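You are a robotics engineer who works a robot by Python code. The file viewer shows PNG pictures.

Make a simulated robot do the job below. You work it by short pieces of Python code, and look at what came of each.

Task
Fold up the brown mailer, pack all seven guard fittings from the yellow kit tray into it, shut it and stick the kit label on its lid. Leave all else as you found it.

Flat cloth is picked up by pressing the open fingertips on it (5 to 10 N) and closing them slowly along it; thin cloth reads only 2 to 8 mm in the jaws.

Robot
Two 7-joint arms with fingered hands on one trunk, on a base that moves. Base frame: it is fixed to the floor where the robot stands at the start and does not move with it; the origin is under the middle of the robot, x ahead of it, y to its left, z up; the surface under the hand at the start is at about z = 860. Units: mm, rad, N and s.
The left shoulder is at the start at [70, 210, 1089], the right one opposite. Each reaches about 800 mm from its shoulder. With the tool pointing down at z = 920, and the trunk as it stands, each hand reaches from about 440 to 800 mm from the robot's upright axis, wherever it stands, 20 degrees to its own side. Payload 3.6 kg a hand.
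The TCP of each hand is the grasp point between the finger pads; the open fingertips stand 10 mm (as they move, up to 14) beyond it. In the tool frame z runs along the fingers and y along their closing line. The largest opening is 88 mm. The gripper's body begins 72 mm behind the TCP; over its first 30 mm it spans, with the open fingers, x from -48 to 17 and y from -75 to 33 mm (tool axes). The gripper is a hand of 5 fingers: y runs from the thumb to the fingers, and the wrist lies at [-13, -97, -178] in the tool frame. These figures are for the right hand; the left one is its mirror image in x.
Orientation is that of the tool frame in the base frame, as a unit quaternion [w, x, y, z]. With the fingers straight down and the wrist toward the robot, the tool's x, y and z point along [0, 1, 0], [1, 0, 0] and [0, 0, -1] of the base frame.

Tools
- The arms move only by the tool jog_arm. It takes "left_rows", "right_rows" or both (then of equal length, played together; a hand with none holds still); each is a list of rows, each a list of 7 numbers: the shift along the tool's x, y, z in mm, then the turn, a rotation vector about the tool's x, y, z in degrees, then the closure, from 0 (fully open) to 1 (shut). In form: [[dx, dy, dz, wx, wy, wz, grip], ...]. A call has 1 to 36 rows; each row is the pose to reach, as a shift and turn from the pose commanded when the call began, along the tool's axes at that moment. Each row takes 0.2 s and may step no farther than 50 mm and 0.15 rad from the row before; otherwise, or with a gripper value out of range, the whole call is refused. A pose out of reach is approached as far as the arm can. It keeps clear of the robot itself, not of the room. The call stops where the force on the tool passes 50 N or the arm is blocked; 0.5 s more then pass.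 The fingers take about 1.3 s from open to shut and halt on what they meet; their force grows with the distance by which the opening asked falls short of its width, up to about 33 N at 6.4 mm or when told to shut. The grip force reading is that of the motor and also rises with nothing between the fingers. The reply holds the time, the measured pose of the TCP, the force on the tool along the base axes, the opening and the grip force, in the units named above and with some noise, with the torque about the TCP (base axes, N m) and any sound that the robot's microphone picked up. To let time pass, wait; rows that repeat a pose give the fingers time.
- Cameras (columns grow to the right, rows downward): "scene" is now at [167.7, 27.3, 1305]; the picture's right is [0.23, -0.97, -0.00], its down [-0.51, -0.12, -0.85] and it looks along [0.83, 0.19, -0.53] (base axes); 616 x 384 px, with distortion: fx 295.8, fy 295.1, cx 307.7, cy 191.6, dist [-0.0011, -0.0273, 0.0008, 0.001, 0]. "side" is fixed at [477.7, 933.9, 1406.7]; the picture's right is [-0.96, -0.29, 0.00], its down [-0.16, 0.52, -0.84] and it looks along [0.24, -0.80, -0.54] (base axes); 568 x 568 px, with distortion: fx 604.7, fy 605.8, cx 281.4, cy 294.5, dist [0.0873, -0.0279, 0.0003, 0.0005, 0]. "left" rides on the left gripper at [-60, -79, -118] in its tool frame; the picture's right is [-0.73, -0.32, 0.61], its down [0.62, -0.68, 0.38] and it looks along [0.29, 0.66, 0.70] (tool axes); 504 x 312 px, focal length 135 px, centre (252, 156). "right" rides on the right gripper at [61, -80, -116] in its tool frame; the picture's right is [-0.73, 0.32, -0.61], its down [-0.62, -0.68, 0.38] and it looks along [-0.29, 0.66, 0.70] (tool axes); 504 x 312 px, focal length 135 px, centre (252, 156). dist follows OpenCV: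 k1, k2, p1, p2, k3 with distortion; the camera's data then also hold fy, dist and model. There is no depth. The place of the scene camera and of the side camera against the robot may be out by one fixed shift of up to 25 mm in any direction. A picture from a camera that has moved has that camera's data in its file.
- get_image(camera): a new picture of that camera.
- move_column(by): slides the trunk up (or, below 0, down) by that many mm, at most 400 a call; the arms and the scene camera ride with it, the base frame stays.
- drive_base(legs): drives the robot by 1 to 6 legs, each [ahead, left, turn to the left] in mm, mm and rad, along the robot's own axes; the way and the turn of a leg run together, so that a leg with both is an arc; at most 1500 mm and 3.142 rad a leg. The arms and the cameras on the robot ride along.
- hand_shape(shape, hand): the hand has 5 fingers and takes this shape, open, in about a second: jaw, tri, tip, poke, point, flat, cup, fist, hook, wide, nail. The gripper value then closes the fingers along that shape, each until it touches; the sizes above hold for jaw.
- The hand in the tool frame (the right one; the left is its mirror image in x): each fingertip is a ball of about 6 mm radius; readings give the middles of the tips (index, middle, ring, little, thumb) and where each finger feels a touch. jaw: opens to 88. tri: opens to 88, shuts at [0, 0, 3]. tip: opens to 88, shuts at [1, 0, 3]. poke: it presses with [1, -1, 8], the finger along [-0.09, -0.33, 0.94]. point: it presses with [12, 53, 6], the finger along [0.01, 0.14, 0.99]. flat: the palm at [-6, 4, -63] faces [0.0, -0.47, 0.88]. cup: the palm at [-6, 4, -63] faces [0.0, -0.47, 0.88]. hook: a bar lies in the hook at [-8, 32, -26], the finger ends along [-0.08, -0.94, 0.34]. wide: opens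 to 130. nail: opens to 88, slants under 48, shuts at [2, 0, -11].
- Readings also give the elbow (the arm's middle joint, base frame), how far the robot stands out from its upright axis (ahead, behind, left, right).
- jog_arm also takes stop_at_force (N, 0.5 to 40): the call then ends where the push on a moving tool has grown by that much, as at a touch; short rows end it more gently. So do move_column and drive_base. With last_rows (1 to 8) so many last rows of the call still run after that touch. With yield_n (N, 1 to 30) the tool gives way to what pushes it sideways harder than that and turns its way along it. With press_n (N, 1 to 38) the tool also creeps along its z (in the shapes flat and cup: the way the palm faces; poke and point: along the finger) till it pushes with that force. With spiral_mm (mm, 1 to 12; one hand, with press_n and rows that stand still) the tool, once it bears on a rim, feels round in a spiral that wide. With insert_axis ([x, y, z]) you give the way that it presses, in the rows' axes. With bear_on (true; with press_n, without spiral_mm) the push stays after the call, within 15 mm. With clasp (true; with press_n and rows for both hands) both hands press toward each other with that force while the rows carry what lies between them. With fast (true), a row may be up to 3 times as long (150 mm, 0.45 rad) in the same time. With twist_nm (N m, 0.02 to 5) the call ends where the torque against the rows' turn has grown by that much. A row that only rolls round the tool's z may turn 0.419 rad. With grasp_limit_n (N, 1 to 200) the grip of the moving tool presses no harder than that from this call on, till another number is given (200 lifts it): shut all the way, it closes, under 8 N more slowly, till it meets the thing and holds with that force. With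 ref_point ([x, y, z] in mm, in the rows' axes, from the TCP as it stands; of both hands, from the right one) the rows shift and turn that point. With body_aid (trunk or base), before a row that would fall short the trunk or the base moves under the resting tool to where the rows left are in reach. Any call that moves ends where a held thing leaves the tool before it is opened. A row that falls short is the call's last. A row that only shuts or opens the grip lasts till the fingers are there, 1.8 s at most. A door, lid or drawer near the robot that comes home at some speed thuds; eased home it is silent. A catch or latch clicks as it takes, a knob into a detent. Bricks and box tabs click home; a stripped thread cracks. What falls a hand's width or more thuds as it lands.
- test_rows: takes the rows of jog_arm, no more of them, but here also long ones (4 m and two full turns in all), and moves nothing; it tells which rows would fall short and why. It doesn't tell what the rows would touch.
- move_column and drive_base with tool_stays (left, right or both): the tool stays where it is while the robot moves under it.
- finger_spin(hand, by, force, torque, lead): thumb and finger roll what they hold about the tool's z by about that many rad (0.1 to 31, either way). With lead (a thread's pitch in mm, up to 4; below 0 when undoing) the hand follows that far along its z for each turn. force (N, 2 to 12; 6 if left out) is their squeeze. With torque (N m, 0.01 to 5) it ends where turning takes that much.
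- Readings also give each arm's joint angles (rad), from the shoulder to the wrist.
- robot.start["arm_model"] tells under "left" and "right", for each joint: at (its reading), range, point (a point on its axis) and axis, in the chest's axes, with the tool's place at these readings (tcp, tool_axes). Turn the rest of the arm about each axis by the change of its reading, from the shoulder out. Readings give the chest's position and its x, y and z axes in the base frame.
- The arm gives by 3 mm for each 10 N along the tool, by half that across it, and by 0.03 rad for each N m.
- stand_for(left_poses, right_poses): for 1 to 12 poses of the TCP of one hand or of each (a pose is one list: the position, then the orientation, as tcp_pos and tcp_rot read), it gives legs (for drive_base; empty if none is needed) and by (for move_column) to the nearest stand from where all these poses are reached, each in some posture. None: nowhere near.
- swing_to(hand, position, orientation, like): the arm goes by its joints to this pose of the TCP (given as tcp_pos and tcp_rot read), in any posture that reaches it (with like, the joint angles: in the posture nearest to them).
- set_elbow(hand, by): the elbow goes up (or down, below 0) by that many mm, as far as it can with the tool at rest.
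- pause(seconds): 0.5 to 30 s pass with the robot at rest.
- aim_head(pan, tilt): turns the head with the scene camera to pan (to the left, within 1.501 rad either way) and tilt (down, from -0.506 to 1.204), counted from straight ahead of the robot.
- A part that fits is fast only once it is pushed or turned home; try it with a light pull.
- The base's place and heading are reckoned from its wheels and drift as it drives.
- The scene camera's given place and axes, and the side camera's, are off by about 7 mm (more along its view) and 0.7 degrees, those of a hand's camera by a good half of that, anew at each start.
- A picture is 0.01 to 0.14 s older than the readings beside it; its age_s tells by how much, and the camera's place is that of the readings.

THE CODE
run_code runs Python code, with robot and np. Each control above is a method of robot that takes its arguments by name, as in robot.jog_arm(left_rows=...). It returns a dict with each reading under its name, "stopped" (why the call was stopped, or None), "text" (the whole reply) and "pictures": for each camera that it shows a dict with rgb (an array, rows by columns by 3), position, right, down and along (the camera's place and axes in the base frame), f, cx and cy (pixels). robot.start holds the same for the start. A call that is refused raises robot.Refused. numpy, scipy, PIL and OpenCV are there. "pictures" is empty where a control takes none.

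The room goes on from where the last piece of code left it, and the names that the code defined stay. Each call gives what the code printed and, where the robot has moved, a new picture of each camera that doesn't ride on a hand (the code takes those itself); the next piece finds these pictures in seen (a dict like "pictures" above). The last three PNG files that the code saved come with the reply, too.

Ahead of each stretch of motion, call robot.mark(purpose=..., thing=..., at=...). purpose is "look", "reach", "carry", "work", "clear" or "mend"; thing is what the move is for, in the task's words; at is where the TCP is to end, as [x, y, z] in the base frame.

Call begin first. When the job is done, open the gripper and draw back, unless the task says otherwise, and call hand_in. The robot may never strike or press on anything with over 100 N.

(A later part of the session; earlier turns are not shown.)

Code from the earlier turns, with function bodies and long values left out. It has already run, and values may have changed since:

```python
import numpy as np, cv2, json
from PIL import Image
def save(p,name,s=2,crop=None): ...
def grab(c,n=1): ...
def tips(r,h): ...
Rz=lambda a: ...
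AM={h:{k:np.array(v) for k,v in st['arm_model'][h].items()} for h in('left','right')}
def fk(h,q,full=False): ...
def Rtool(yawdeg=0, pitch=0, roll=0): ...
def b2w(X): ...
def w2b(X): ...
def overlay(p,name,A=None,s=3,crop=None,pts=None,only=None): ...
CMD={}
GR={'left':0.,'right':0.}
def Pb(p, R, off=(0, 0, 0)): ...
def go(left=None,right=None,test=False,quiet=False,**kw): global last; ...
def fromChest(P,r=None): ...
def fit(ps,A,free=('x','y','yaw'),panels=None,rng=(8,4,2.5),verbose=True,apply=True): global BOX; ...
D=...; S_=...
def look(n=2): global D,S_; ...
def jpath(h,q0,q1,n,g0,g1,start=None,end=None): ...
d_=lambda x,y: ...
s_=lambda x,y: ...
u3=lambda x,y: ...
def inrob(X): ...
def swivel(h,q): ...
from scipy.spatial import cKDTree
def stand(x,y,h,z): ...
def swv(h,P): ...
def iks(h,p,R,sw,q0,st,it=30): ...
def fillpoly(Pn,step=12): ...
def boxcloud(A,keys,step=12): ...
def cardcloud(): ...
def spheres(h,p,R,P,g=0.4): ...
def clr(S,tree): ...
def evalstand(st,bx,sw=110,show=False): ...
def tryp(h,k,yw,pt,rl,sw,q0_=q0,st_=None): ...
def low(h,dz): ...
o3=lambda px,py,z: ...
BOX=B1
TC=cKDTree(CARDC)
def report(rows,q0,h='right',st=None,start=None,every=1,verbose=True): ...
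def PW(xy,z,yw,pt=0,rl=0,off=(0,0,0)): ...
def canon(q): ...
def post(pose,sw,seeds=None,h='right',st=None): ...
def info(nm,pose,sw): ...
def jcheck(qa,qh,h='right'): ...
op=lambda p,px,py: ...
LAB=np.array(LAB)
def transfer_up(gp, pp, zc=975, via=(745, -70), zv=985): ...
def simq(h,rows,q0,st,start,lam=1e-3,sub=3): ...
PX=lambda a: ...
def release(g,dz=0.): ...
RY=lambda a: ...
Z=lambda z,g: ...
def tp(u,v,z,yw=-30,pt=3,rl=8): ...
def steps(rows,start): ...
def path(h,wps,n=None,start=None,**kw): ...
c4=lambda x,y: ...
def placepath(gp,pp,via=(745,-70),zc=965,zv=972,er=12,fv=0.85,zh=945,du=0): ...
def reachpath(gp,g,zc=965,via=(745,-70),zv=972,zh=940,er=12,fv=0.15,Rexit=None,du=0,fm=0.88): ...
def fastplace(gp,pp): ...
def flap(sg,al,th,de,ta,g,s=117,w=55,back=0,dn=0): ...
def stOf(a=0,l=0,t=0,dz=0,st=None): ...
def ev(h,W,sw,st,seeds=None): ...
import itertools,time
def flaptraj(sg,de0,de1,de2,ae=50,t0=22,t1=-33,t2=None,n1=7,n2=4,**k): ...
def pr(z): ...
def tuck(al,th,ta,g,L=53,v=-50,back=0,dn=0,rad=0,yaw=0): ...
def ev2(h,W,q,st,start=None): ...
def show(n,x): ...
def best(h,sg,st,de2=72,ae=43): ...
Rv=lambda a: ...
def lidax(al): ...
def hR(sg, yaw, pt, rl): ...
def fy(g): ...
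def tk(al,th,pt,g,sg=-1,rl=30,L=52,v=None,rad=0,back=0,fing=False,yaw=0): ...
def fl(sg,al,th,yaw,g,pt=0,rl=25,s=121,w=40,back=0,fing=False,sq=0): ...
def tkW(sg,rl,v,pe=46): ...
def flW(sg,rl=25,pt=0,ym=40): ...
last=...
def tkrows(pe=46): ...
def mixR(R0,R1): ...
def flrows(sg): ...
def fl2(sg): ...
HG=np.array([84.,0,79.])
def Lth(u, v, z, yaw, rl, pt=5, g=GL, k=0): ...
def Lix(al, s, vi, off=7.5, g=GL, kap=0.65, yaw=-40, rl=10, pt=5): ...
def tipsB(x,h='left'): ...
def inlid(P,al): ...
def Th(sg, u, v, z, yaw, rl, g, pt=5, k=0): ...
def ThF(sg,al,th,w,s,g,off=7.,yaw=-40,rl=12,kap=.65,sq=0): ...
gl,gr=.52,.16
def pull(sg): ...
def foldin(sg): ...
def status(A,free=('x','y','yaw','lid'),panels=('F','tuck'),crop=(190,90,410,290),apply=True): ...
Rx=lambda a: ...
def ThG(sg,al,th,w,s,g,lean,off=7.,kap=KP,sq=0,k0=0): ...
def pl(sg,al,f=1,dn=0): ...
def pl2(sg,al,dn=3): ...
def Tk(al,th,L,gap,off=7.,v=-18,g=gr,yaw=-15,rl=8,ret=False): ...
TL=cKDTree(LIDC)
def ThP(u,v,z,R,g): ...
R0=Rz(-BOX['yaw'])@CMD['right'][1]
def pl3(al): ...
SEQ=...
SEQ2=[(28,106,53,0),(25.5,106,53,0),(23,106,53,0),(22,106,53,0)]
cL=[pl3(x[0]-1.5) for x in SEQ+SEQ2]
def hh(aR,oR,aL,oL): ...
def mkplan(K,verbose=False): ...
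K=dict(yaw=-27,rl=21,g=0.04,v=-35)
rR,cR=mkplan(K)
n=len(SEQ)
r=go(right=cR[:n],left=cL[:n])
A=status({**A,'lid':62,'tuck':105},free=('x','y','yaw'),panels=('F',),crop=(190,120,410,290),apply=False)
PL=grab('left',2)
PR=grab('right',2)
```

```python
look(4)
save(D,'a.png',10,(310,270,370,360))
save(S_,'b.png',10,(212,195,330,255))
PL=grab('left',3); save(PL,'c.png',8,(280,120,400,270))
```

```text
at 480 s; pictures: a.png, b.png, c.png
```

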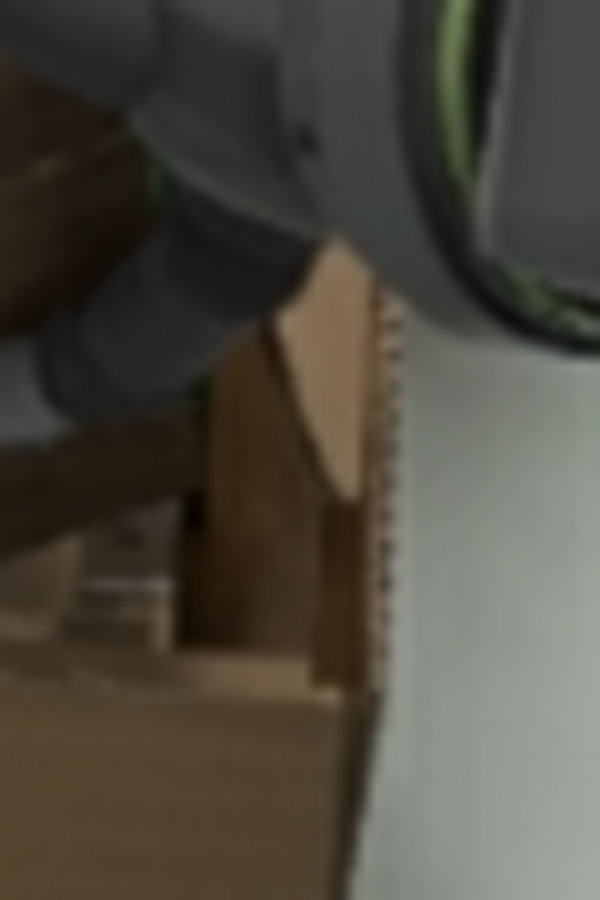

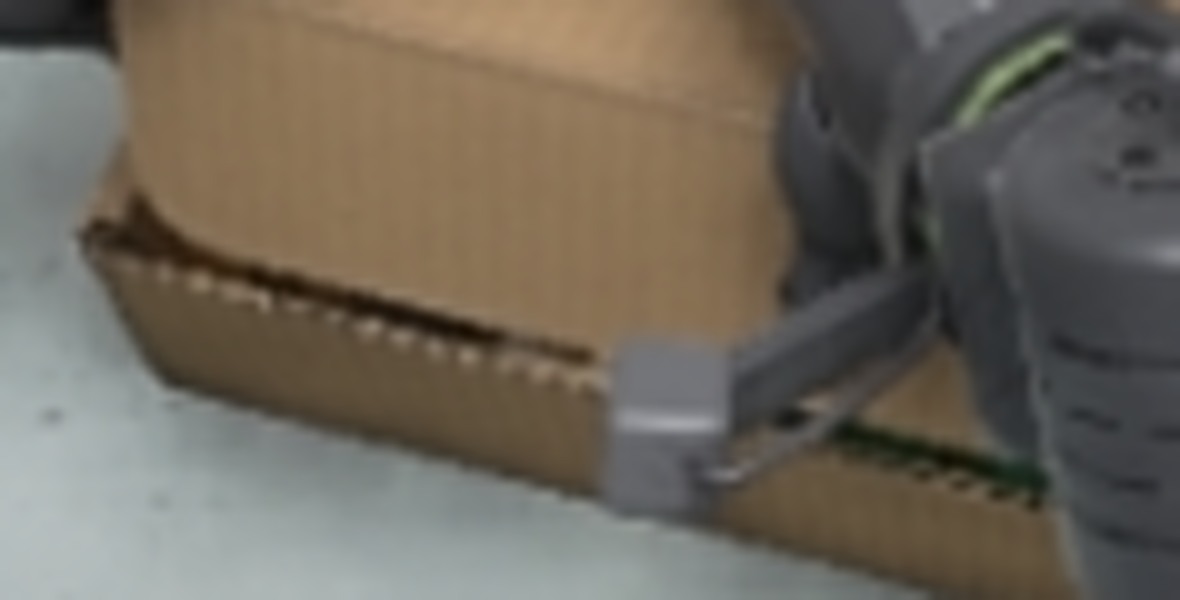

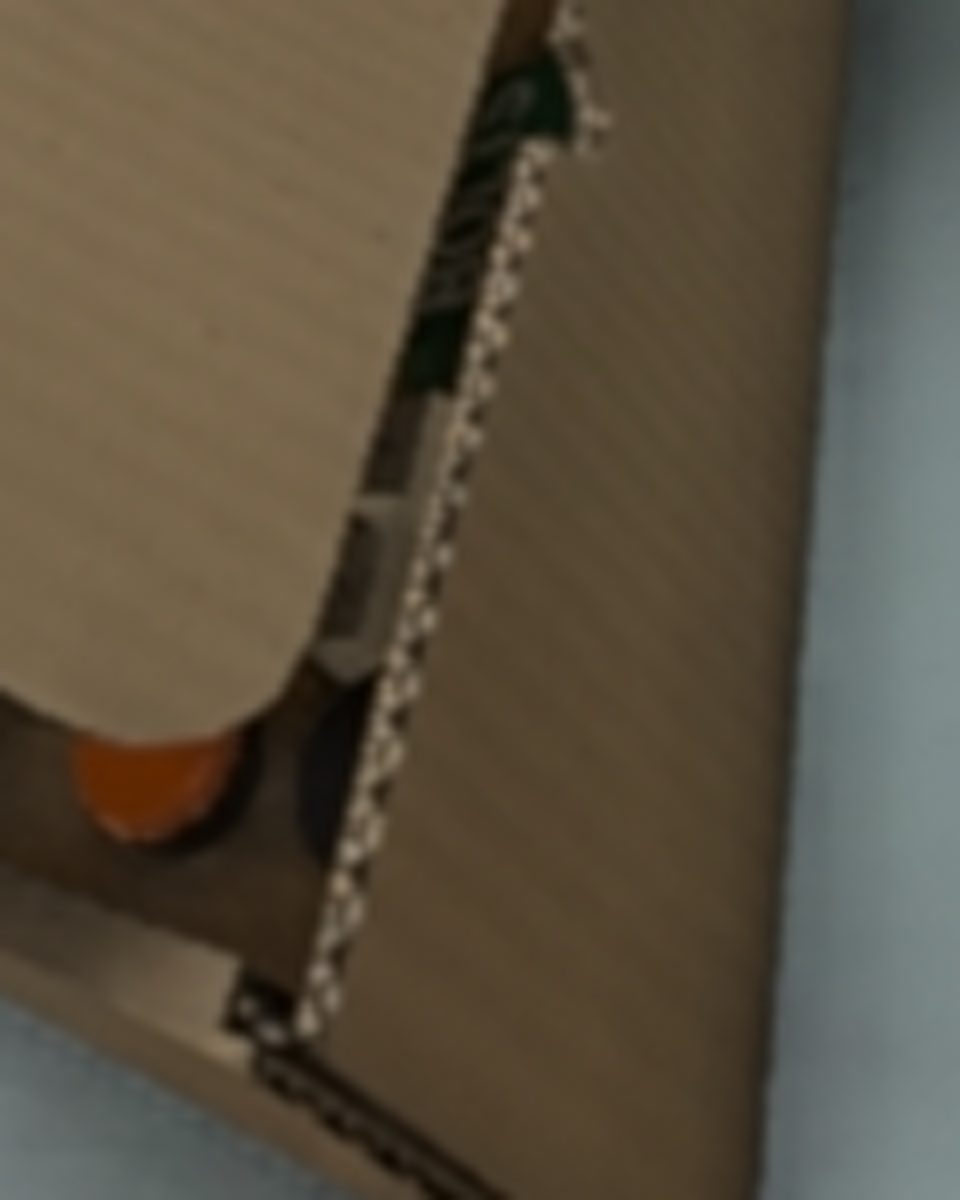

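```python
A=fit([S_],{**A,'lid':64,'tuck':98},free=('x','y','yaw'),panels=('F',))
def rotlid(x,da,shift=(0,0,0)):
    Rb=Rz(BOX['yaw']); Q=Rb@Rv(da)@Rb.T; H=b2w(HG); return (H+Q@(x[0]+Rb@np.array(shift,float)-H),Q@x[1],x[2])
xR=(*CMD['right'],GR['right']); xL=(*CMD['left'],GR['left'])
print(tipsB(xR,'right'),tipsB(rotlid(xR,6),'right'))
def pitchabout(x,pt,a):
    Rb=Rz(BOX['yaw']); Q=Rb@Rv(a)@Rb.T; c=x[0]+x[1]@np.array(pt,float); return (c+Q@(x[0]-c),Q@x[1],x[2])
x1=pitchabout(xR,[0,-49,2.7],-0.8)
rR=[rotlid(x1,d,(k,0,-.3*k)) for d,k in((0,1.5),(.8,3),(2.2,3),(3.8,3),(5.3,3),(6,3))]
rL=[rotlid(xL,d,(k,0,0)) for d,k in((0.3,0),(1.2,0.5),(2.6,.5),(4.2,.5),(5.7,.5),(6.4,.5))]
print([tipsB(x,'right') for x in rR[1::2]],tipsB(rL[-1]))
report(rR,last['right_joint angles'],verbose=False)
robot.mark(purpose="work", thing="tuck flap of the mailer's lid", at=[float(x) for x in rR[-1][0]])
r=go(right=rR,left=rL)
print(r.get('right_touch'),r.get('left_touch'),r.get('heard'))
look(3); A=fit([S_],{**A,'lid':70,'tuck':100},free=('x','y','yaw'),panels=('F',))
save(D,'a.png',6,(280,240,380,370))
PL=grab('left',2); PR=grab('right',2)
Image.fromarray(np.hstack([overlay(PL,None,None,s=3,crop=(200,30,450,312)),overlay(PR,None,None,s=3,crop=(50,30,300,312))])).save('c.png')
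```

```text
fit {'x': 5.1, 'y': 4.1, 'yaw': 1.2} n [30] mad 0.09
[[2.0, 9.0, 130.0], [-80.0, -37.0, 108.0]] [[-3.0, 9.0, 121.0], [-82.0, -37.0, 91.0]]
[[[5.0, 9.0, 127.0], [-78.0, -37.0, 105.0]], [[2.0, 9.0, 123.0], [-79.0, -37.0, 96.0]], [[1.0, 9.0, 120.0], [-79.0, -37.0, 90.0]]] [[-17.0, 71.0, 126.0], [-41.0, 110.0, 95.0]]
=> emax 0.0 card 48 lid -31 wall 15 disp 196 dqmax 0.04 margin 0.23 d 375-380 sw_end 81 [ 1.03  0.44 -1.83  1.97 -0.09 -1.18  1.82]
t=481.9 stopped=None
 left_touch: [[-6.5, 23.1, 4.5], -, -, -, [-3.8, -23.2, 2.7]]
 right_touch: [[5.1, 42.6, 6.1], [-9.4, 45.0, 6.9], -, -, [-3.3, -44.4, 3.1]]
 left joints allow a turn about the tool's z of: [4.363, -1.571]
 right joints allow a turn about the tool's z of: [0.175, -4.538]
 left: tcpB=[-30.32  92.34 113.4 ] cmdB=[-28.44  92.7  113.22] F_B=[0.28 2.59 1.6 ] w=42.1 g=0.2
   idx=[-18.68  71.15 125.24] mid=[ -7.71  81.57 128.71] thumb=[-42.52 108.74  95.56] q=[0.091, 0.801, -0.501, 1.775, 1.932, -0.497, -1.487] elb=[181.2, 410.4, 1119.0]
 right: tcpB=[-39.31 -17.67 108.  ] cmdB=[-38.14 -16.89 107.05] F_B=[-2.48 -0.76  3.1 ] w=83.3 g=0.0
   idx=[ -3.09   7.29 119.96] mid=[  6.23  -2.92 116.84] thumb=[-80.95 -38.47  91.35] q=[1.023, 0.45, -1.822, 1.979, -0.101, -1.189, 1.812] elb=[676.0, -178.3, 1181.8]
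[[5.1, 42.6, 6.1], [-9.4, 45.0, 6.9], None, None, [-3.3, -44.4, 3.1]] [[-6.5, 23.1, 4.5], None, None, None, [-3.8, -23.2, 2.7]] None
fit {'x': 1.4, 'y': 0.2, 'yaw': 0.7} n [22] mad 0.12
at 482 s; pictures: scene, side, a.png, c.png
```

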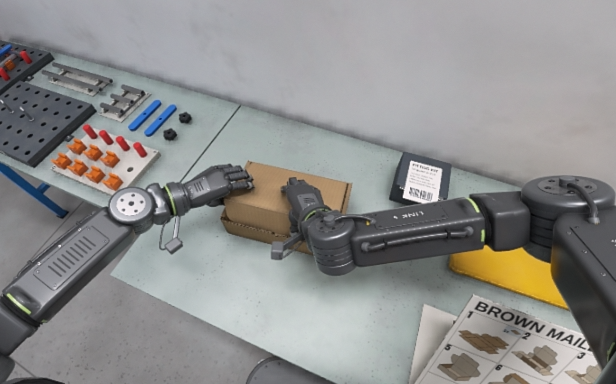

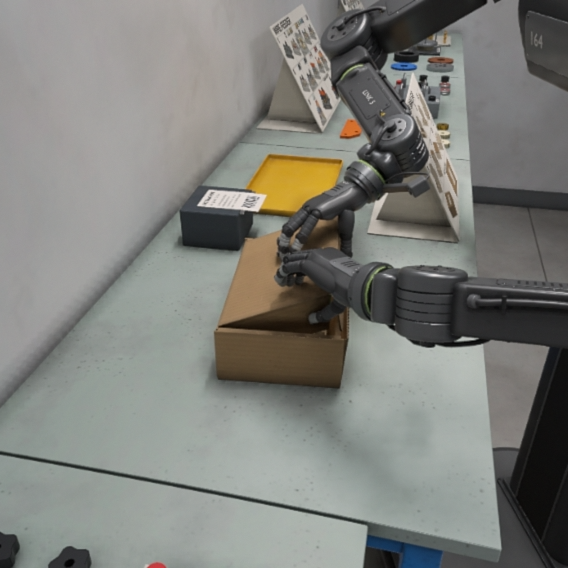

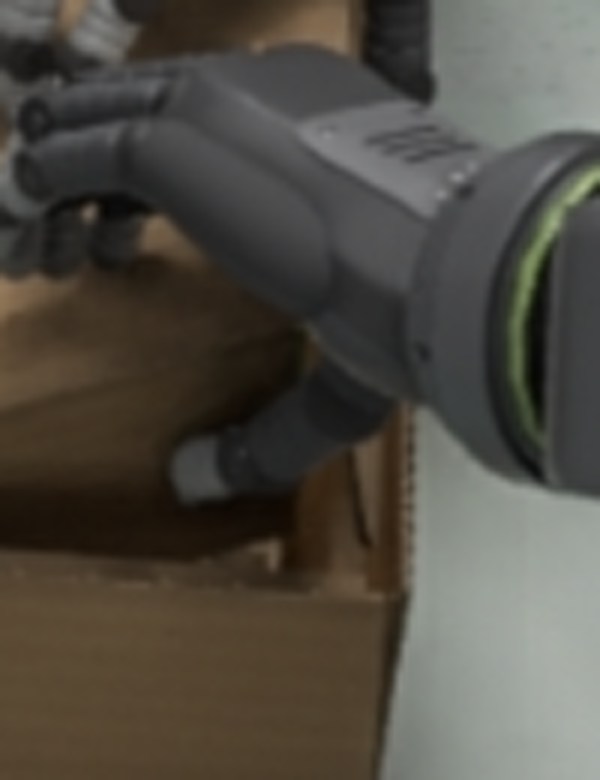

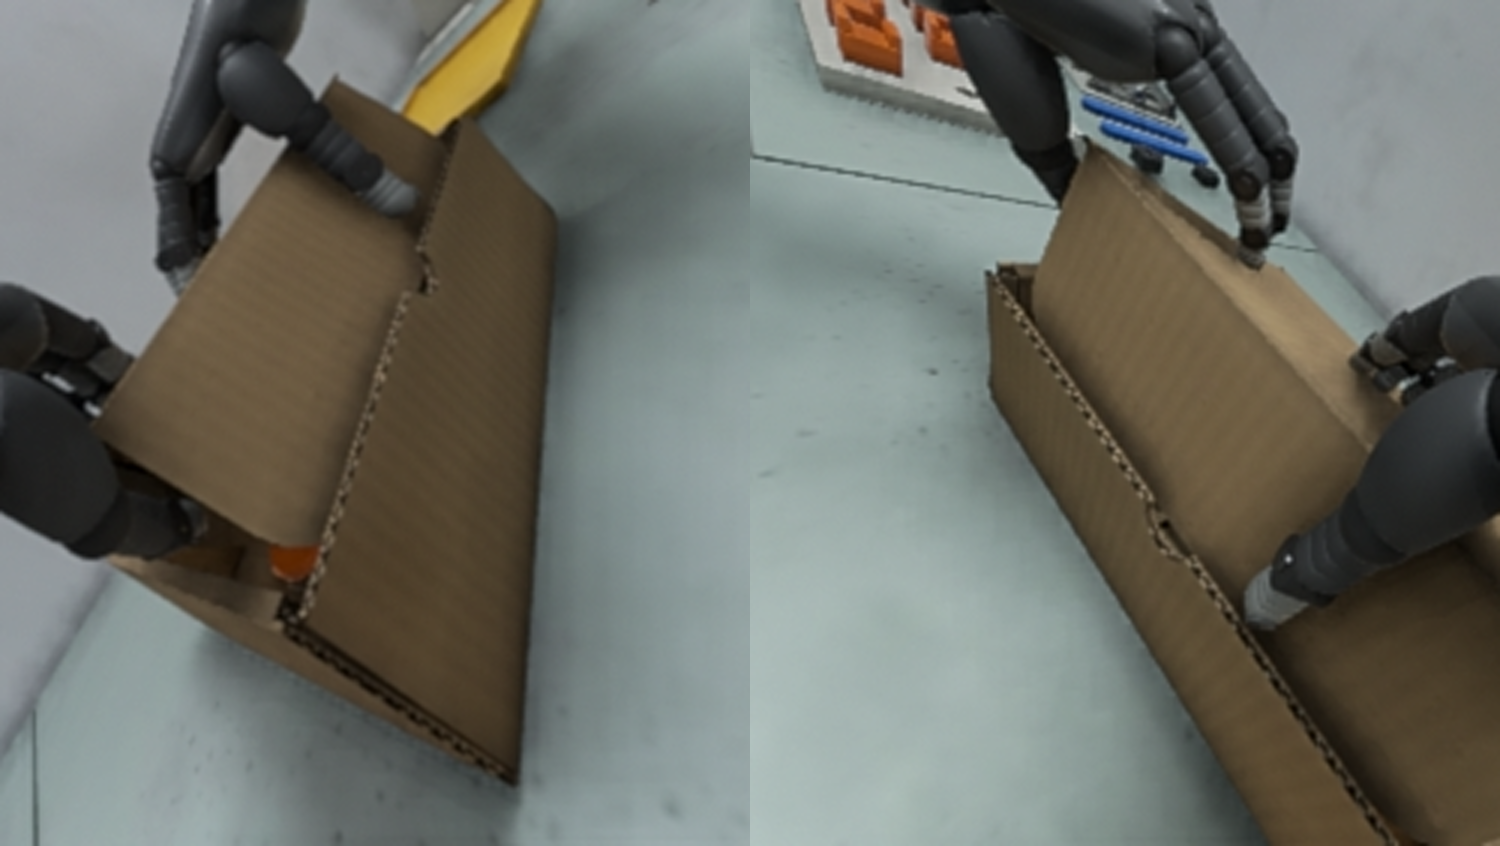

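```python
def Pr(al,p,rl,dn,s=90,v=-3,g=0.04,yaw=-27):
    es,en=lidax(al); R=Rv(p)@hR(-1,yaw,0,rl); x=(*Pb(HG+s*es-7.5*en+[0,v,0],R,[-9,fy(g),3]),g)
    low=max((w2b(x[0]+x[1]@np.array(t_))-HG)@en for t_ in([5,fy(g),2.5],[-9,fy(g),3],[-23,fy(g)-1,0]))
    return (x[0]+Rz(BOX['yaw'])@en*(-7.5-low+dn),x[1],g)
p,R=CMD['right']; m=w2b(p+R@[-9,fy(.04),3]); print(inlid(m,20.5),(Rz(-BOX['yaw'])@R).round(2))
PS=[(20.3,17.5,21,1.5,86),(19,12.5,20,2,86),(16.5,8,19,2.5,86),(13,4.5,18,3,86),(9,1.5,17,3,86),(5,-1.5,16,3,86),(1.5,-4,16,3.5,86),(-1,-5.5,16,3.5,86),(-1.6,-6,16,3.5,86),(-1.6,-6,16,3.5,86),(-1.6,-6,16,3.5,86)]
rR=[Pr(*x,yaw=-26) for x in PS]
print([tipsB(x,'right') for x in rR[:-2]],steps(rR,CMD['right']))
report(rR,last['right_joint angles'],verbose=False)
p0,R0=CMD['left']; Rb=Rz(BOX['yaw']); gL_=Pb([-15,205,175],hR(1,-60,10,12))
Rm=mixR(R0,gL_[1]); rL=path('left',[(p0+Rb@[1,7,8],R0,gl),(p0+Rb@[4,35,36],Rm(.3),gl),(*gL_,.6)],n=9)
report(rL,last['left_joint angles'],h='left',verbose=False); print([tipsB(x) for x in rL[:4]])
```

```text
[86.0, -8.0, -3.0] [[-0.49  0.86  0.17]
 [ 0.85  0.43  0.32]
 [ 0.2   0.3  -0.93]]
[[[-2.0, 9.0, 118.0], [-82.0, -38.0, 90.0]], [[-2.0, 9.0, 116.0], [-85.0, -38.0, 96.0]], [[-3.0, 9.0, 112.0], [-88.0, -38.0, 99.0]], [[-5.0, 9.0, 107.0], [-90.0, -38.0, 99.0]], [[-6.0, 9.0, 101.0], [-91.0, -38.0, 98.0]], [[-7.0, 9.0, 96.0], [-92.0, -38.0, 97.0]], [[-7.0, 9.0, 91.0], [-93.0, -38.0, 96.0]], [[-8.0, 9.0, 87.0], [-93.0, -38.0, 95.0]], [[-8.0, 9.0, 87.0], [-93.0, -38.0, 95.0]]] (np.float64(3.530716844385439), 0.08114518998430573)
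=> emax 0.0 card 48 lid -35 wall 14 disp 181 dqmax 0.12 margin 0.28 d 379-403 sw_end 87 [ 1.16  0.44 -1.82  1.86  0.49 -0.95  1.71]
=> emax 0.0 card 423 lid -25 wall 23 disp 310 dqmax 0.14 margin 0.08 d 425-517 sw_end 69 [ 0.83  0.86 -0.84  1.27  1.93 -1.34 -1.11]
[[[-16.0, 78.0, 134.0], [-40.0, 117.0, 103.0]], [[-15.0, 89.0, 145.0], [-39.0, 129.0, 117.0]], [[-14.0, 100.0, 156.0], [-39.0, 143.0, 131.0]], [[-13.0, 115.0, 163.0], [-37.0, 158.0, 141.0]]]
at 482 s; pictures: none, as the robot has not moved
```

```python
robot.mark(purpose="work", thing="lid of the mailer", at=[float(x) for x in rR[-1][0]])
r=go(right=rR,left=rL)
print(r.get('right_touch'),r.get('left_touch'),r.get('heard'),r['right_fingertips']); print(w2b(tips(r,'right')).round(1))
look(3); A=fit([S_],{**A,'lid':91,'tuck':90,'dL':90,'dR':90},free=('x','y','yaw'),panels=('F','oL','oR','B'))
overlay(S_,'a.png',A,s=5,crop=(200,140,380,280),only=('lid','F','oL','oR'))
save(D,'b.png',5,(190,220,380,400))
PL=grab('left',2); save(PL,'c.png',3)
```

```text
t=484.7 stopped=None
 left_mean force: [0.25, 0.21, -0.18]
 right_mean force: [0.57, -1.1, 5.91]
 right_touch: [-, -, [-25.3, 53.0, 4.9], -, -]
 left joints allow a turn about the tool's z of: [0.175, -3.142]
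 right joints allow a turn about the tool's z of: [2.443, -2.793]
 left: tcpB=[-18.53 204.88 175.4 ] cmdB=[-15. 205. 175.] F_B=[-0.35 -0.24  0.4 ] w=36.2 g=0.0
   idx=[-12.06 181.82 176.89] mid=[  1.36 187.7  174.46] thumb=[-29.95 224.64 169.54] q=[0.81, 0.878, -0.819, 1.309, 1.92, -1.335, -1.093] elb=[286.3, 468.3, 1209.1]
 right: tcpB=[-46.12 -17.41  94.6 ] cmdB=[-48.1  -17.11  92.5 ] F_B=[ 0.35 -1.8   6.  ] w=81.1 g=0.0
   idx=[-5.51  8.54 89.62] mid=[ 0.63 -2.9  85.16] thumb=[-90.91 -38.22  96.77] q=[1.127, 0.456, -1.777, 1.887, 0.459, -0.991, 1.695] elb=[685.9, -175.3, 1209.4]
[None, None, [-25.3, 53.0, 4.9], None, None] None None [[5.0, 48.1, 2.9], [-8.7, 49.0, 3.0], [-22.5, 49.7, 0.4], [-35.9, 46.9, -16.4], [0.2, -49.4, 1.9]]
[[ -5.5   8.5  89.6]
 [  0.6  -2.9  85.2]
 [  7.2 -15.2  83.2]
 [ 13.4 -32.2  95.1]
 [-90.9 -38.2  96.8]]
fit {'x': -1.0, 'y': -1.5, 'yaw': 1.0} n [100] mad 0.66
at 485 s; pictures: scene, side, a.png, b.png, c.png
```

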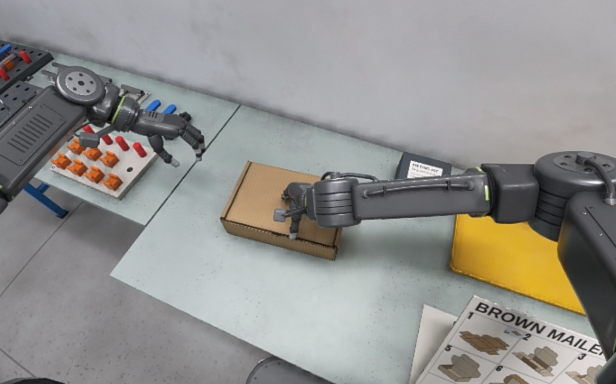

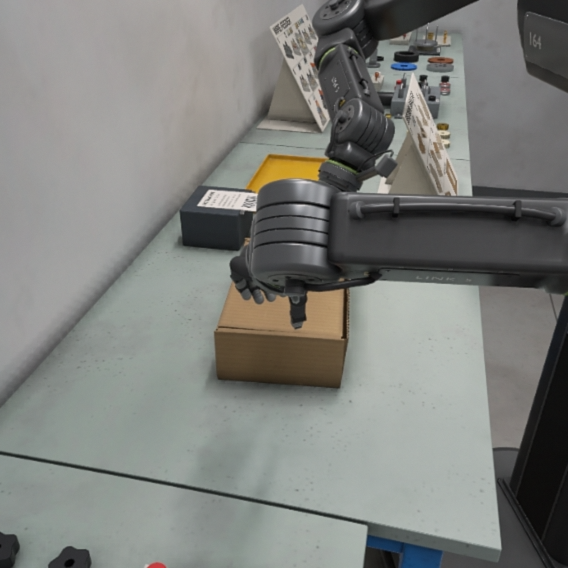

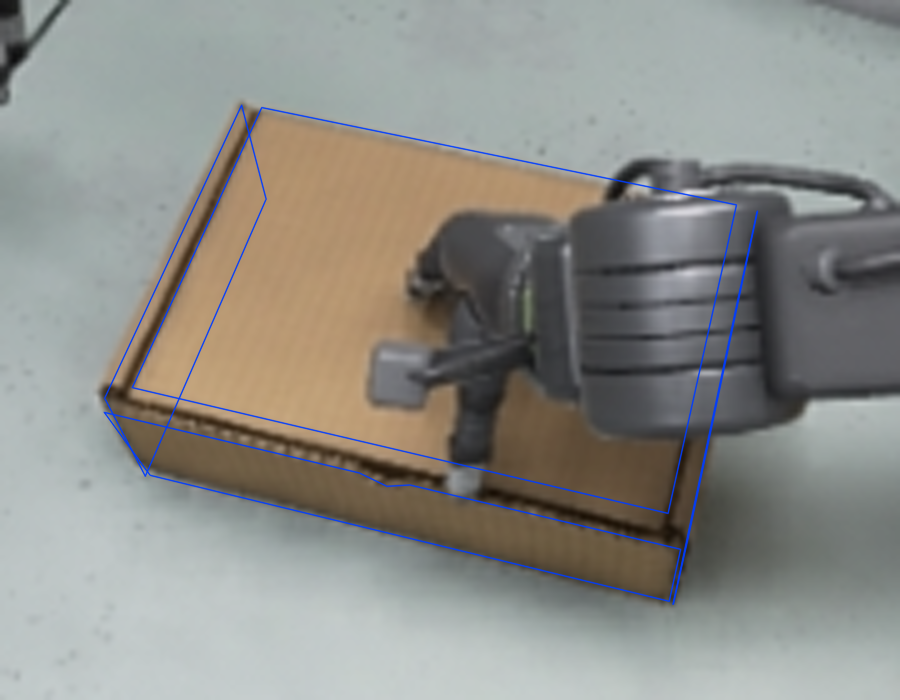

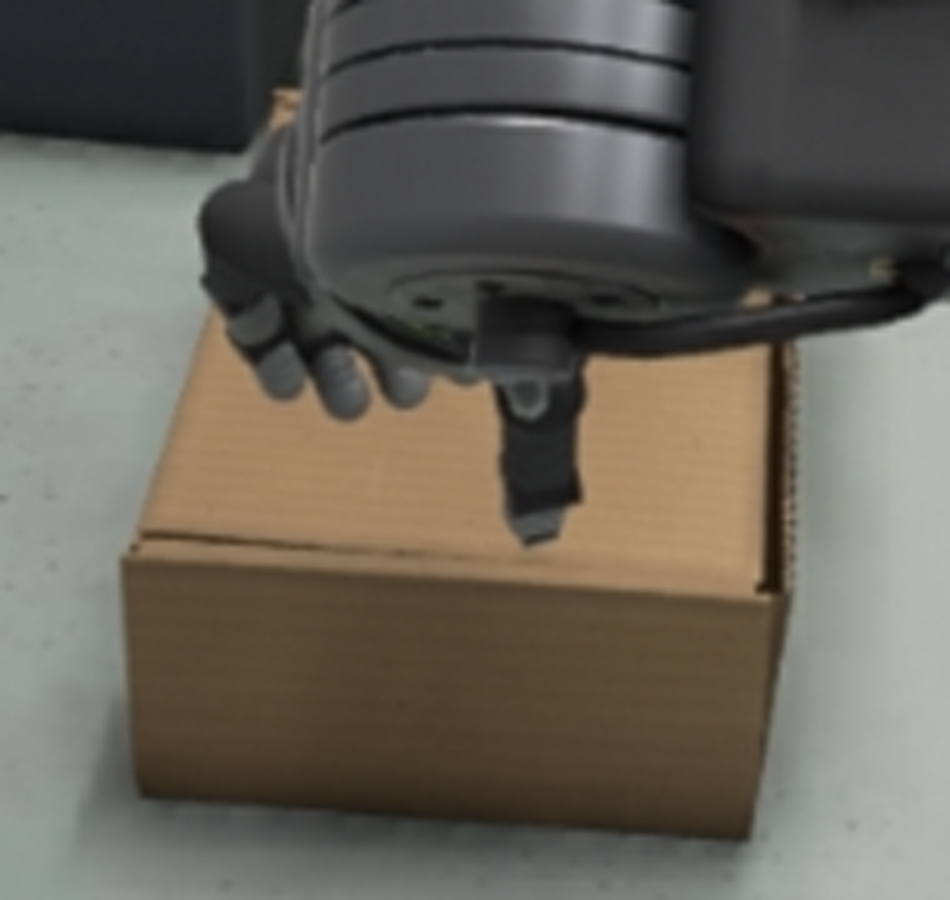

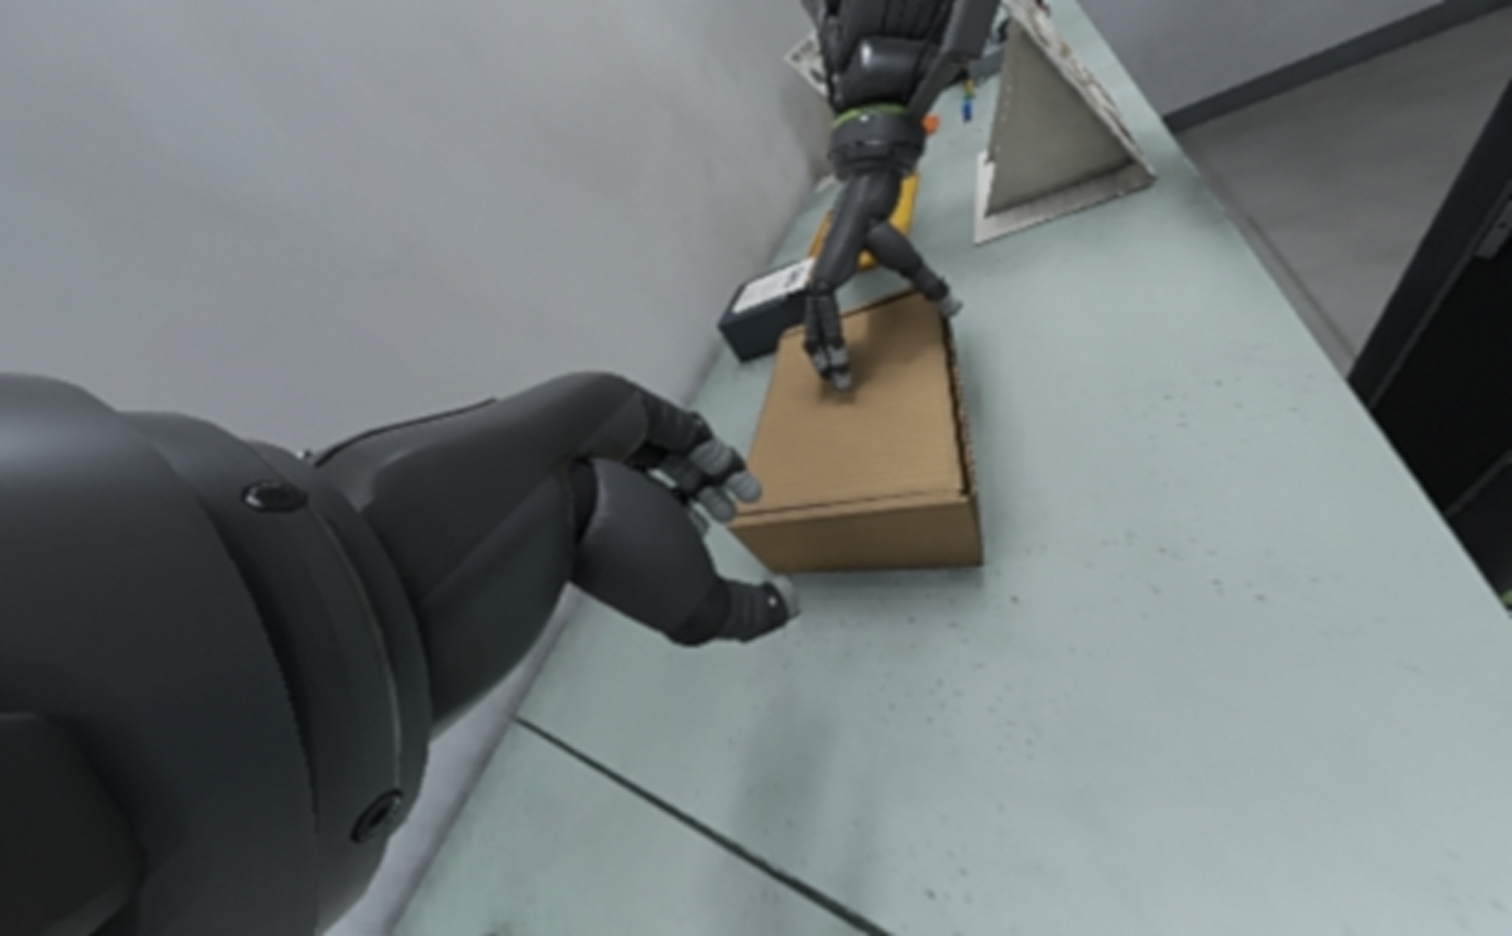

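```python
print(BOX,LAB)
save(D,'a.png',8,(170,170,290,260))
ST={**A,'lid':92,'tuck':90}
LIDC=boxcloud(ST,('lid',),step=8); WALLC=boxcloud(ST,('F','B','oL','oR'),step=8); TB=cKDTree(b2w(np.vstack([LIDC,WALLC])))
PLB=np.array([813.,-37.3,935.])
def LP(phi,d,up=True,P=PLB,rl=0,back=0):
    R=Rtool(phi,90-d,rl) if up else Rtool(phi+180,-(90-d),rl); return (P-R@[0,0,3+back],R)
lo,hi=AM['right']['range'].T
SE=[[1.2,0.6,-1.8,1.7,-0.6,-1.0,1.9],[1.2,0.6,-1.8,1.7,0.8,-0.8,-1.2],[1.2,0.6,-1.8,1.7,2.2,-0.8,-2.2],[1.2,0.6,-1.8,1.7,-2.0,-0.8,1.0],[0.6,0.6,-0.8,1.7,-0.6,0.8,1.0],[1.2,0.6,-1.8,1.7,-1.0,0.8,0.5]]
def scan(pose,st=None,sws=(0,30,60,90,120,150)):
    out=[]
    for sw in sws:
        for s in SE:
            q,e,m,P=iks('right',*pose,sw,s,st or last,it=40)
            if e<1 and m>0.03:
                S=spheres('right',*pose,P,1); out.append((min(clr(S,TC)[0],clr(S[:-3],TB)[0],(S[:,2]-S[:,3]).min()-860),m,sw,q,clr(S,TC),clr(S[:-3],TB)))
    return out
t=time.time()
for up in (True,False):
    for phi in (-60,-25,7,40,75):
        for d in (30,45):
            o=scan(LP(phi,d,up))
            if o:
                b=max(o,key=lambda x:min(x[0]/30,x[1]/.25,1)+.001*x[0]); print(up,phi,d,'clr%.0f m%.2f sw%d'%b[:3],b[3].round(2),np.round(b[4]),np.round(b[5]))
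            else: print(up,phi,d,None)
print(time.time()-t)
```

```text
{'o': array([670.3 , 225.53, 863.  ]), 'yaw': np.float64(0.21390360782764173)} [[909.5   13.1  936.82]
 [919.14 -63.35 936.65]
 [805.53 -77.16 934.37]
 [796.86  -0.29 935.38]]
True -60 30 None
True -60 45 None
True -25 30 clr-7 m0.13 sw0 [-0.    0.   -0.36  1.36 -1.77 -1.28  1.84] [-7.  8.] [-4. 13.]
True -25 45 clr-3 m0.20 sw0 [-0.03  0.01 -0.34  1.58 -1.43 -1.22  1.55] [-3.  8.] [ 9. 19.]
True 7 30 clr-33 m0.56 sw30 [-0.16  0.37 -0.45  1.6   1.4   0.86 -1.08] [-33.  10.] [61. 19.]
True 7 45 clr-32 m0.41 sw0 [-0.27  0.01 -0.04  1.8  -1.3  -0.37  1.33] [-32.  10.] [64. 19.]
True 40 30 clr8 m0.20 sw120 [ 0.71  0.95 -1.84  1.53 -1.47 -1.22  2.67] [8. 9.] [148.  19.]
True 40 45 clr26 m0.44 sw120 [ 0.9   1.05 -1.96  1.73 -1.21 -0.97  2.5 ] [26. 10.] [148.  19.]
True 75 30 clr31 m0.25 sw120 [ 0.7   0.92 -1.67  1.1   0.77  1.16  0.36] [35.  7.] [169.  21.]
True 75 45 clr63 m0.61 sw120 [ 0.87  1.05 -1.78  1.35  0.73  0.81  0.38] [63.  8.] [159.  21.]
False -60 30 clr49 m0.20 sw120 [ 1.48  0.42 -2.23  1.41  1.34 -1.21 -0.51] [162.  19.] [58. 18.]
False -60 45 clr63 m0.34 sw120 [ 1.54  0.56 -2.23  1.48 -1.64  1.    2.47] [163.  19.] [74. 18.]
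False -25 30 clr49 m0.28 sw120 [ 1.52  0.56 -2.29  1.71  1.   -1.1  -0.8 ] [135.  11.] [75. 18.]
False -25 45 clr63 m0.30 sw120 [ 1.56  0.64 -2.26  1.65 -1.81  0.93  2.02] [162.  11.] [86. 18.]
False 7 30 clr49 m0.24 sw120 [ 1.53  0.73 -2.33  1.88  0.73 -0.93 -1.21] [102.  12.] [108.  18.]
False 7 45 clr63 m0.28 sw120 [ 1.58  0.73 -2.29  1.75 -1.9   0.85  1.51] [147.  11.] [113.  18.]
False 40 30 clr49 m0.46 sw90 [ 0.79  1.05 -1.37  1.89 -2.4   0.93  0.78] [74.  9.] [148.  21.]
False 40 45 clr63 m0.26 sw90 [ 0.98  0.96 -1.47  1.77 -2.08  1.15  0.64] [103.   5.] [147.  21.]
False 75 30 clr49 m0.57 sw90 [ 0.71  1.08 -1.21  1.73 -1.92  0.84 -0.27] [78.  5.] [177.  21.]
False 75 45 clr63 m0.29 sw90 [ 0.94  0.99 -1.4   1.7  -1.94  1.12 -0.14] [100.   5.] [174.  17.]
31.572357654571533
at 485 s; pictures: a.png
```

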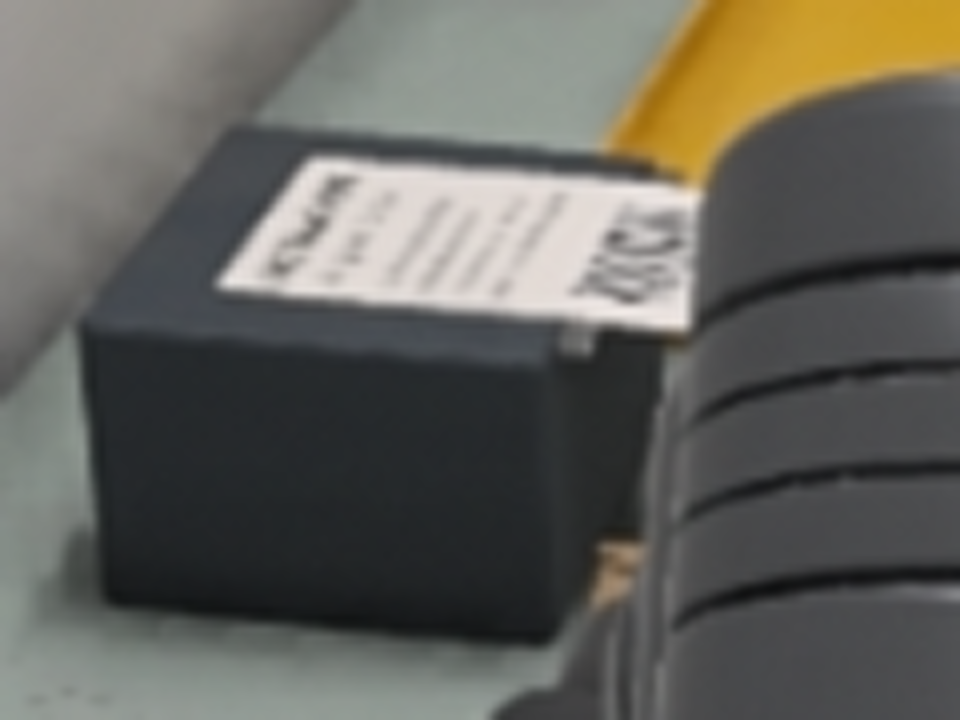

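```python
q0=np.array(last['right_joint angles'])
PLB=LAB[2:].mean(0)+11*(LAB[:2].mean(0)-LAB[2:].mean(0))/113; print(PLB)
for phi in (-10,7,22):
    for d in (15,22):
        for sw in (95,110,125):
            q,e,m,P=iks('right',*LP(phi,d,False,PLB),sw,[1.53,0.73,-2.33,1.88,0.73,-0.93,-1.21],last,it=50); S=spheres('right',*LP(phi,d,False,PLB),P,.6)
            W=[LP(phi,d,False,PLB),LP(phi,d,False,PLB+[-25,0,60]),LP(phi+3,d+3,False,np.array([720,80,1015])),LP(phi+5,d+6,False,b2w([-36,-20,135])),LP(phi+5,d+8,False,b2w([-42,-20,102]))]
            rows=path('right',[(*x,1.) for x in W[1:]],start=(*W[0],1.)); x=ev2('right',[(*W[0],1.)]+rows,q,last)
            show(f'{phi} {d} {sw} e{e:.0f} card0 {clr(S,TC)[0]:.0f} box {clr(S,TB)[0]:.0f} |',x)
```

```text
[812.21 -37.4  935.06]
-10 15 95 e0 card0 63 box 84 | e0 card75 m0.00 q6 1.33 dq0.22 L1.4 sw 105>116 [ 1.08  0.72 -1.84  1.83  0.38 -1.41 -1.04] [ 1.5  -0.23 -2.23  1.55  1.13 -1.33 -0.62]
-10 15 110 e0 card0 78 box 84 | e0 card79 m0.03 q6 1.32 dq0.13 L1.2 sw 109>116 [ 1.31  0.64 -2.16  1.83  0.49 -1.32 -0.85] [ 1.5  -0.23 -2.23  1.55  1.13 -1.33 -0.62]
-10 15 125 e0 card0 90 box 84 | e0 card90 m0.03 q6 1.21 dq0.13 L1.1 sw 123>116 [ 1.49  0.51 -2.42  1.83  0.59 -1.21 -0.66] [ 1.5  -0.23 -2.23  1.55  1.13 -1.33 -0.62]
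-10 22 95 e0 card0 79 box 86 | e0 card81 m0.03 q6 1.30 dq0.18 L1.3 sw 95>111 [ 1.1   0.76 -1.81  1.83  0.53 -1.34 -1.13] [ 1.48 -0.14 -2.14  1.57  1.15 -1.3  -0.72]
-10 22 110 e0 card0 92 box 86 | e0 card94 m0.03 q6 1.23 dq0.14 L1.2 sw 109>111 [ 1.35  0.68 -2.14  1.83  0.63 -1.23 -0.94] [ 1.48 -0.14 -2.14  1.57  1.15 -1.3  -0.72]
-10 22 125 e0 card0 104 box 86 | e0 card103 m0.03 q6 1.10 dq0.12 L1.1 sw 123>111 [ 1.54  0.55 -2.41  1.83  0.71 -1.1  -0.76] [ 1.48 -0.14 -2.14  1.57  1.15 -1.3  -0.72]
7 15 95 e0 card0 45 box 105 | e0 card47 m0.03 q6 1.22 dq0.27 L1.5 sw 95>111 [ 0.99  0.87 -1.77  1.92  0.23 -1.22 -1.3 ] [ 1.46 -0.1  -2.19  1.72  0.9  -1.32 -0.8 ]
7 15 110 e0 card0 57 box 105 | e0 card56 m0.03 q6 1.16 dq0.18 L1.3 sw 109>111 [ 1.28  0.79 -2.14  1.92  0.29 -1.16 -1.07] [ 1.46 -0.1  -2.19  1.72  0.9  -1.32 -0.8 ]
7 15 125 e0 card0 63 box 105 | e0 card62 m0.03 q6 1.10 dq0.15 L1.2 sw 123>111 [ 1.49  0.65 -2.44  1.92  0.34 -1.1  -0.84] [ 1.46 -0.1  -2.19  1.72  0.9  -1.32 -0.8 ]
7 22 95 e0 card0 64 box 106 | e0 card66 m0.03 q6 1.18 dq0.17 L1.3 sw 95>105 [ 1.03  0.88 -1.75  1.91  0.42 -1.18 -1.4 ] [ 1.43 -0.03 -2.1   1.71  0.97 -1.3  -0.94]
7 22 110 e0 card0 75 box 106 | e0 card75 m0.03 q6 1.09 dq0.15 L1.2 sw 109>105 [ 1.33  0.81 -2.13  1.91  0.47 -1.09 -1.19] [ 1.43 -0.03 -2.1   1.71  0.97 -1.3  -0.94]
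7 22 125 e0 card0 81 box 106 | e0 card81 m0.06 q6 0.99 dq0.13 L1.1 sw 123>107 [ 1.54  0.67 -2.43  1.91  0.5  -0.99 -0.96] [ 1.45 -0.04 -2.12  1.71  0.98 -1.28 -0.92]
22 15 95 e0 card0 42 box 125 | e0 card42 m0.03 q6 1.00 dq0.22 L1.4 sw 95>102 [ 0.87  0.99 -1.64  1.95  0.17 -1.   -1.58] [ 1.37  0.06 -2.12  1.84  0.69 -1.32 -1.06]
22 15 110 e0 card0 49 box 125 | e0 card45 m0.03 q6 0.96 dq0.17 L1.3 sw 109>102 [ 1.22  0.93 -2.09  1.95  0.17 -0.96 -1.32] [ 1.37  0.06 -2.12  1.84  0.69 -1.32 -1.06]
22 15 125 e0 card0 53 box 125 | e0 card45 m0.03 q6 0.93 dq0.15 L1.2 sw 123>102 [ 1.47  0.79 -2.44  1.95  0.15 -0.93 -1.05] [ 1.37  0.06 -2.12  1.84  0.69 -1.32 -1.06]
22 22 95 e0 card0 61 box 126 | e0 card62 m0.03 q6 1.01 dq0.15 L1.3 sw 95>98 [ 0.94  0.99 -1.65  1.94  0.4  -1.01 -1.7 ] [ 1.35  0.11 -2.02  1.81  0.81 -1.3  -1.21]
22 22 110 e0 card0 68 box 126 | e0 card68 m0.03 q6 0.92 dq0.15 L1.2 sw 109>98 [ 1.29  0.93 -2.09  1.94  0.4  -0.92 -1.46] [ 1.35  0.11 -2.02  1.81  0.81 -1.3  -1.21]
22 22 125 e0 card0 73 box 126 | e0 card69 m0.11 q6 0.84 dq0.14 L1.1 sw 123>104 [ 1.54  0.79 -2.44  1.94  0.37 -0.84 -1.19] [ 1.42  0.07 -2.1   1.81  0.86 -1.24 -1.15]
at 485 s; pictures: none, as the robot has not moved
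```

```python
PHI,DIP=15,22
ax=np.array([np.cos(np.radians(PHI)),np.sin(np.radians(PHI)),0])
pre=LP(PHI,DIP,False,PLB-38*ax+[0,0,3])
qb,e,m,P=iks('right',*pre,118,[1.4,0.85,-2.3,1.9,0.4,-0.9,-1.3],last,it=60); print(qb.round(2),e,m)
p0,R0=CMD['right']; up=(p0+[0,0,22],R0)
qa=simq('right',[(*up,0.04)],q0,last,CMD['right'])[-1][0]
N=25; J=jpath('right',qa,qb,N,.04,.58,start=up,end=pre)
def lift(s): return np.interp(s,[0,.12,.3,.5,.7,.88,1],[0,26,42,45,36,14,0])
rows=[(p0+[0,0,7],R0,.04),(*up,.04)]+[(p+[0,0,lift((i+1)/N)],R,g) for i,(p,R,g) in enumerate(J)]
print(steps(rows,CMD['right']))
qe=report(rows,q0,every=2)
o=simq('right',rows,q0,last,CMD['right']); oL=[(0,0,fromChest(fk('left',np.array(last['left_joint angles']),True)[2]))]*len(rows)
print(min(hh(rows,o,[(*CMD['left'],.6)]*len(rows),oL)))
print([round(float(TB.query(p+R@[-9,fy(g),3])[0])) for p,R,g in rows]); print([round(float(TB.query(p+R@[0,-fy(g),3])[0])) for p,R,g in rows])
```

```text
[ 1.45  0.82 -2.35  2.06  0.35 -1.05 -1.1 ] 0.010324697633620811 0.21995526518602881
(np.float64(16.654063036437886), 0.15194258379470132)
0 [627. 201. 962.] [ 1.15  0.45 -1.78  1.89  0.5  -0.99  1.69] e0 sw85 card92(9) lid13(23) wall24(24) disp184 dq0.04 d398
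2 [630. 194. 983.] [ 1.22  0.47 -1.8   1.94  0.55 -1.01  1.64] e0 sw88 card108(9) lid34(23) wall43(24) disp192 dq0.05 d385
4 [639. 177. 991.] [ 1.32  0.49 -1.87  1.99  0.58 -1.02  1.52] e0 sw93 card124(9) lid44(23) wall52(24) disp189 dq0.07 d375
6 [651. 155. 989.] [ 1.4   0.5  -1.96  2.01  0.59 -1.    1.36] e0 sw99 card129(10) lid43(23) wall53(24) disp178 dq0.08 d369
8 [666. 130. 987.] [ 1.49  0.51 -2.06  2.04  0.59 -0.99  1.16] e0 sw104 card133(11) lid40(23) wall47(24) disp162 dq0.10 d362
10 [684. 103. 983.] [ 1.56  0.52 -2.16  2.06  0.58 -0.97  0.94] e0 sw110 card130(11) lid32(23) wall49(23) disp134 dq0.11 d357
12 [702.  75. 980.] [ 1.62  0.53 -2.26  2.08  0.56 -0.96  0.7 ] e0 sw115 card123(19) lid24(23) wall26(23) disp110 dq0.12 d353
14 [720.  49. 979.] [ 1.67  0.54 -2.36  2.1   0.53 -0.94  0.46] e0 sw120 card90(19) lid29(23) wall22(23) disp93 dq0.12 d348
16 [736.  25. 975.] [ 1.71  0.54 -2.45  2.11  0.5  -0.94  0.21] e0 sw125 card70(19) lid44(21) wall38(21) disp72 dq0.12 d346
18 [749.   4. 973.] [ 1.73  0.54 -2.53  2.12  0.46 -0.93 -0.02] e0 sw129 card68(19) lid59(21) wall50(21) disp60 dq0.12 d344
20 [759. -14. 966.] [ 1.7   0.6  -2.54  2.11  0.43 -0.96 -0.31] e0 sw129 card71(13) lid79(21) wall69(21) disp49 dq0.14 d346
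22 [766. -28. 958.] [ 1.65  0.65 -2.54  2.1   0.4  -0.98 -0.57] e0 sw128 card58(13) lid100(21) wall90(21) disp41 dq0.12 d349
24 [771. -40. 948.] [ 1.61  0.69 -2.54  2.08  0.37 -0.99 -0.78] e0 sw128 card48(13) lid116(18) wall106(18) disp36 dq0.10 d353
26 [773. -48. 939.] [ 1.58  0.71 -2.53  2.06  0.34 -1.   -0.93] e0 sw128 card42(13) lid129(18) wall119(18) disp29 dq0.07 d358
=> emax 0.0 card 42 lid 13 wall 20 disp 29 dqmax 0.15 margin 0.03 d 344-398 sw_end 128 [ 1.58  0.71 -2.53  2.06  0.34 -1.   -0.93]
(175, 23, 23)
[11, 26, 32, 38, 43, 43, 43, 42, 41, 39, 35, 32, 30, 28, 33, 43, 55, 69, 81, 94, 105, 116, 126, 134, 142, 148, 153]
[24, 39, 43, 47, 50, 49, 48, 47, 46, 49, 56, 66, 79, 91, 102, 113, 122, 130, 137, 143, 147, 151, 154, 157, 159, 161, 163]
at 485 s; pictures: none, as the robot has not moved
```

```python
N=27; J=jpath('right',qa,qb,N,.04,.58,start=up,end=pre)
rows=[(p0+[0,0,7],R0,.04),(*up,.04)]+[(p+[0,0,lift((i+1)/N)],R,g) for i,(p,R,g) in enumerate(J)]
print(steps(rows,CMD['right']))
t_=go(right=rows,test=True)
robot.mark(purpose="reach", thing="kit label", at=[float(x) for x in pre[0]])
if 'short' not in t_['text']:
    r=go(right=rows); print(r.get('heard'),r.get('right_touch'))
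    look(3); PR=grab('right',3)
    overlay(PR,'a.png',None,s=3,pts=list(LAB)+[PLB])
    overlay(D,'b.png',None,s=4,crop=(160,130,400,400),pts=list(LAB)+[PLB])
    overlay(S_,'c.png',None,s=4,crop=(200,120,480,280),pts=list(LAB)+[PLB])
```

```text
(np.float64(15.416745312043302), 0.14072880184514738)
every row is in reach
right fingertips at the last pose, as now bent (base frame): [[760.0, -56.0, 893.0], [756.0, -43.0, 892.0], [749.0, -30.0, 892.0], [733.0, -21.0, 901.0], [793.0, -42.0, 983.0]]
t=491.0 stopped=None
 right joints allow a turn about the tool's z of: [5.76, -0.698]
 right: tcpB=[  43.39 -289.23   74.4 ] cmdB=[  42.13 -289.02   76.18] F_B=[-0.48 -0.82 -0.4 ] w=36.9 g=0.0
   idx=[  36.89 -294.44   51.  ] mid=[  36.5  -280.33   49.98] thumb=[  56.02 -289.12   96.8 ] q=[1.342, 0.887, -2.21, 2.063, 0.34, -1.072, -1.204] elb=[687.8, -297.4, 1276.5]
None None
at 491 s; pictures: scene, side, a.png, b.png, c.png
```

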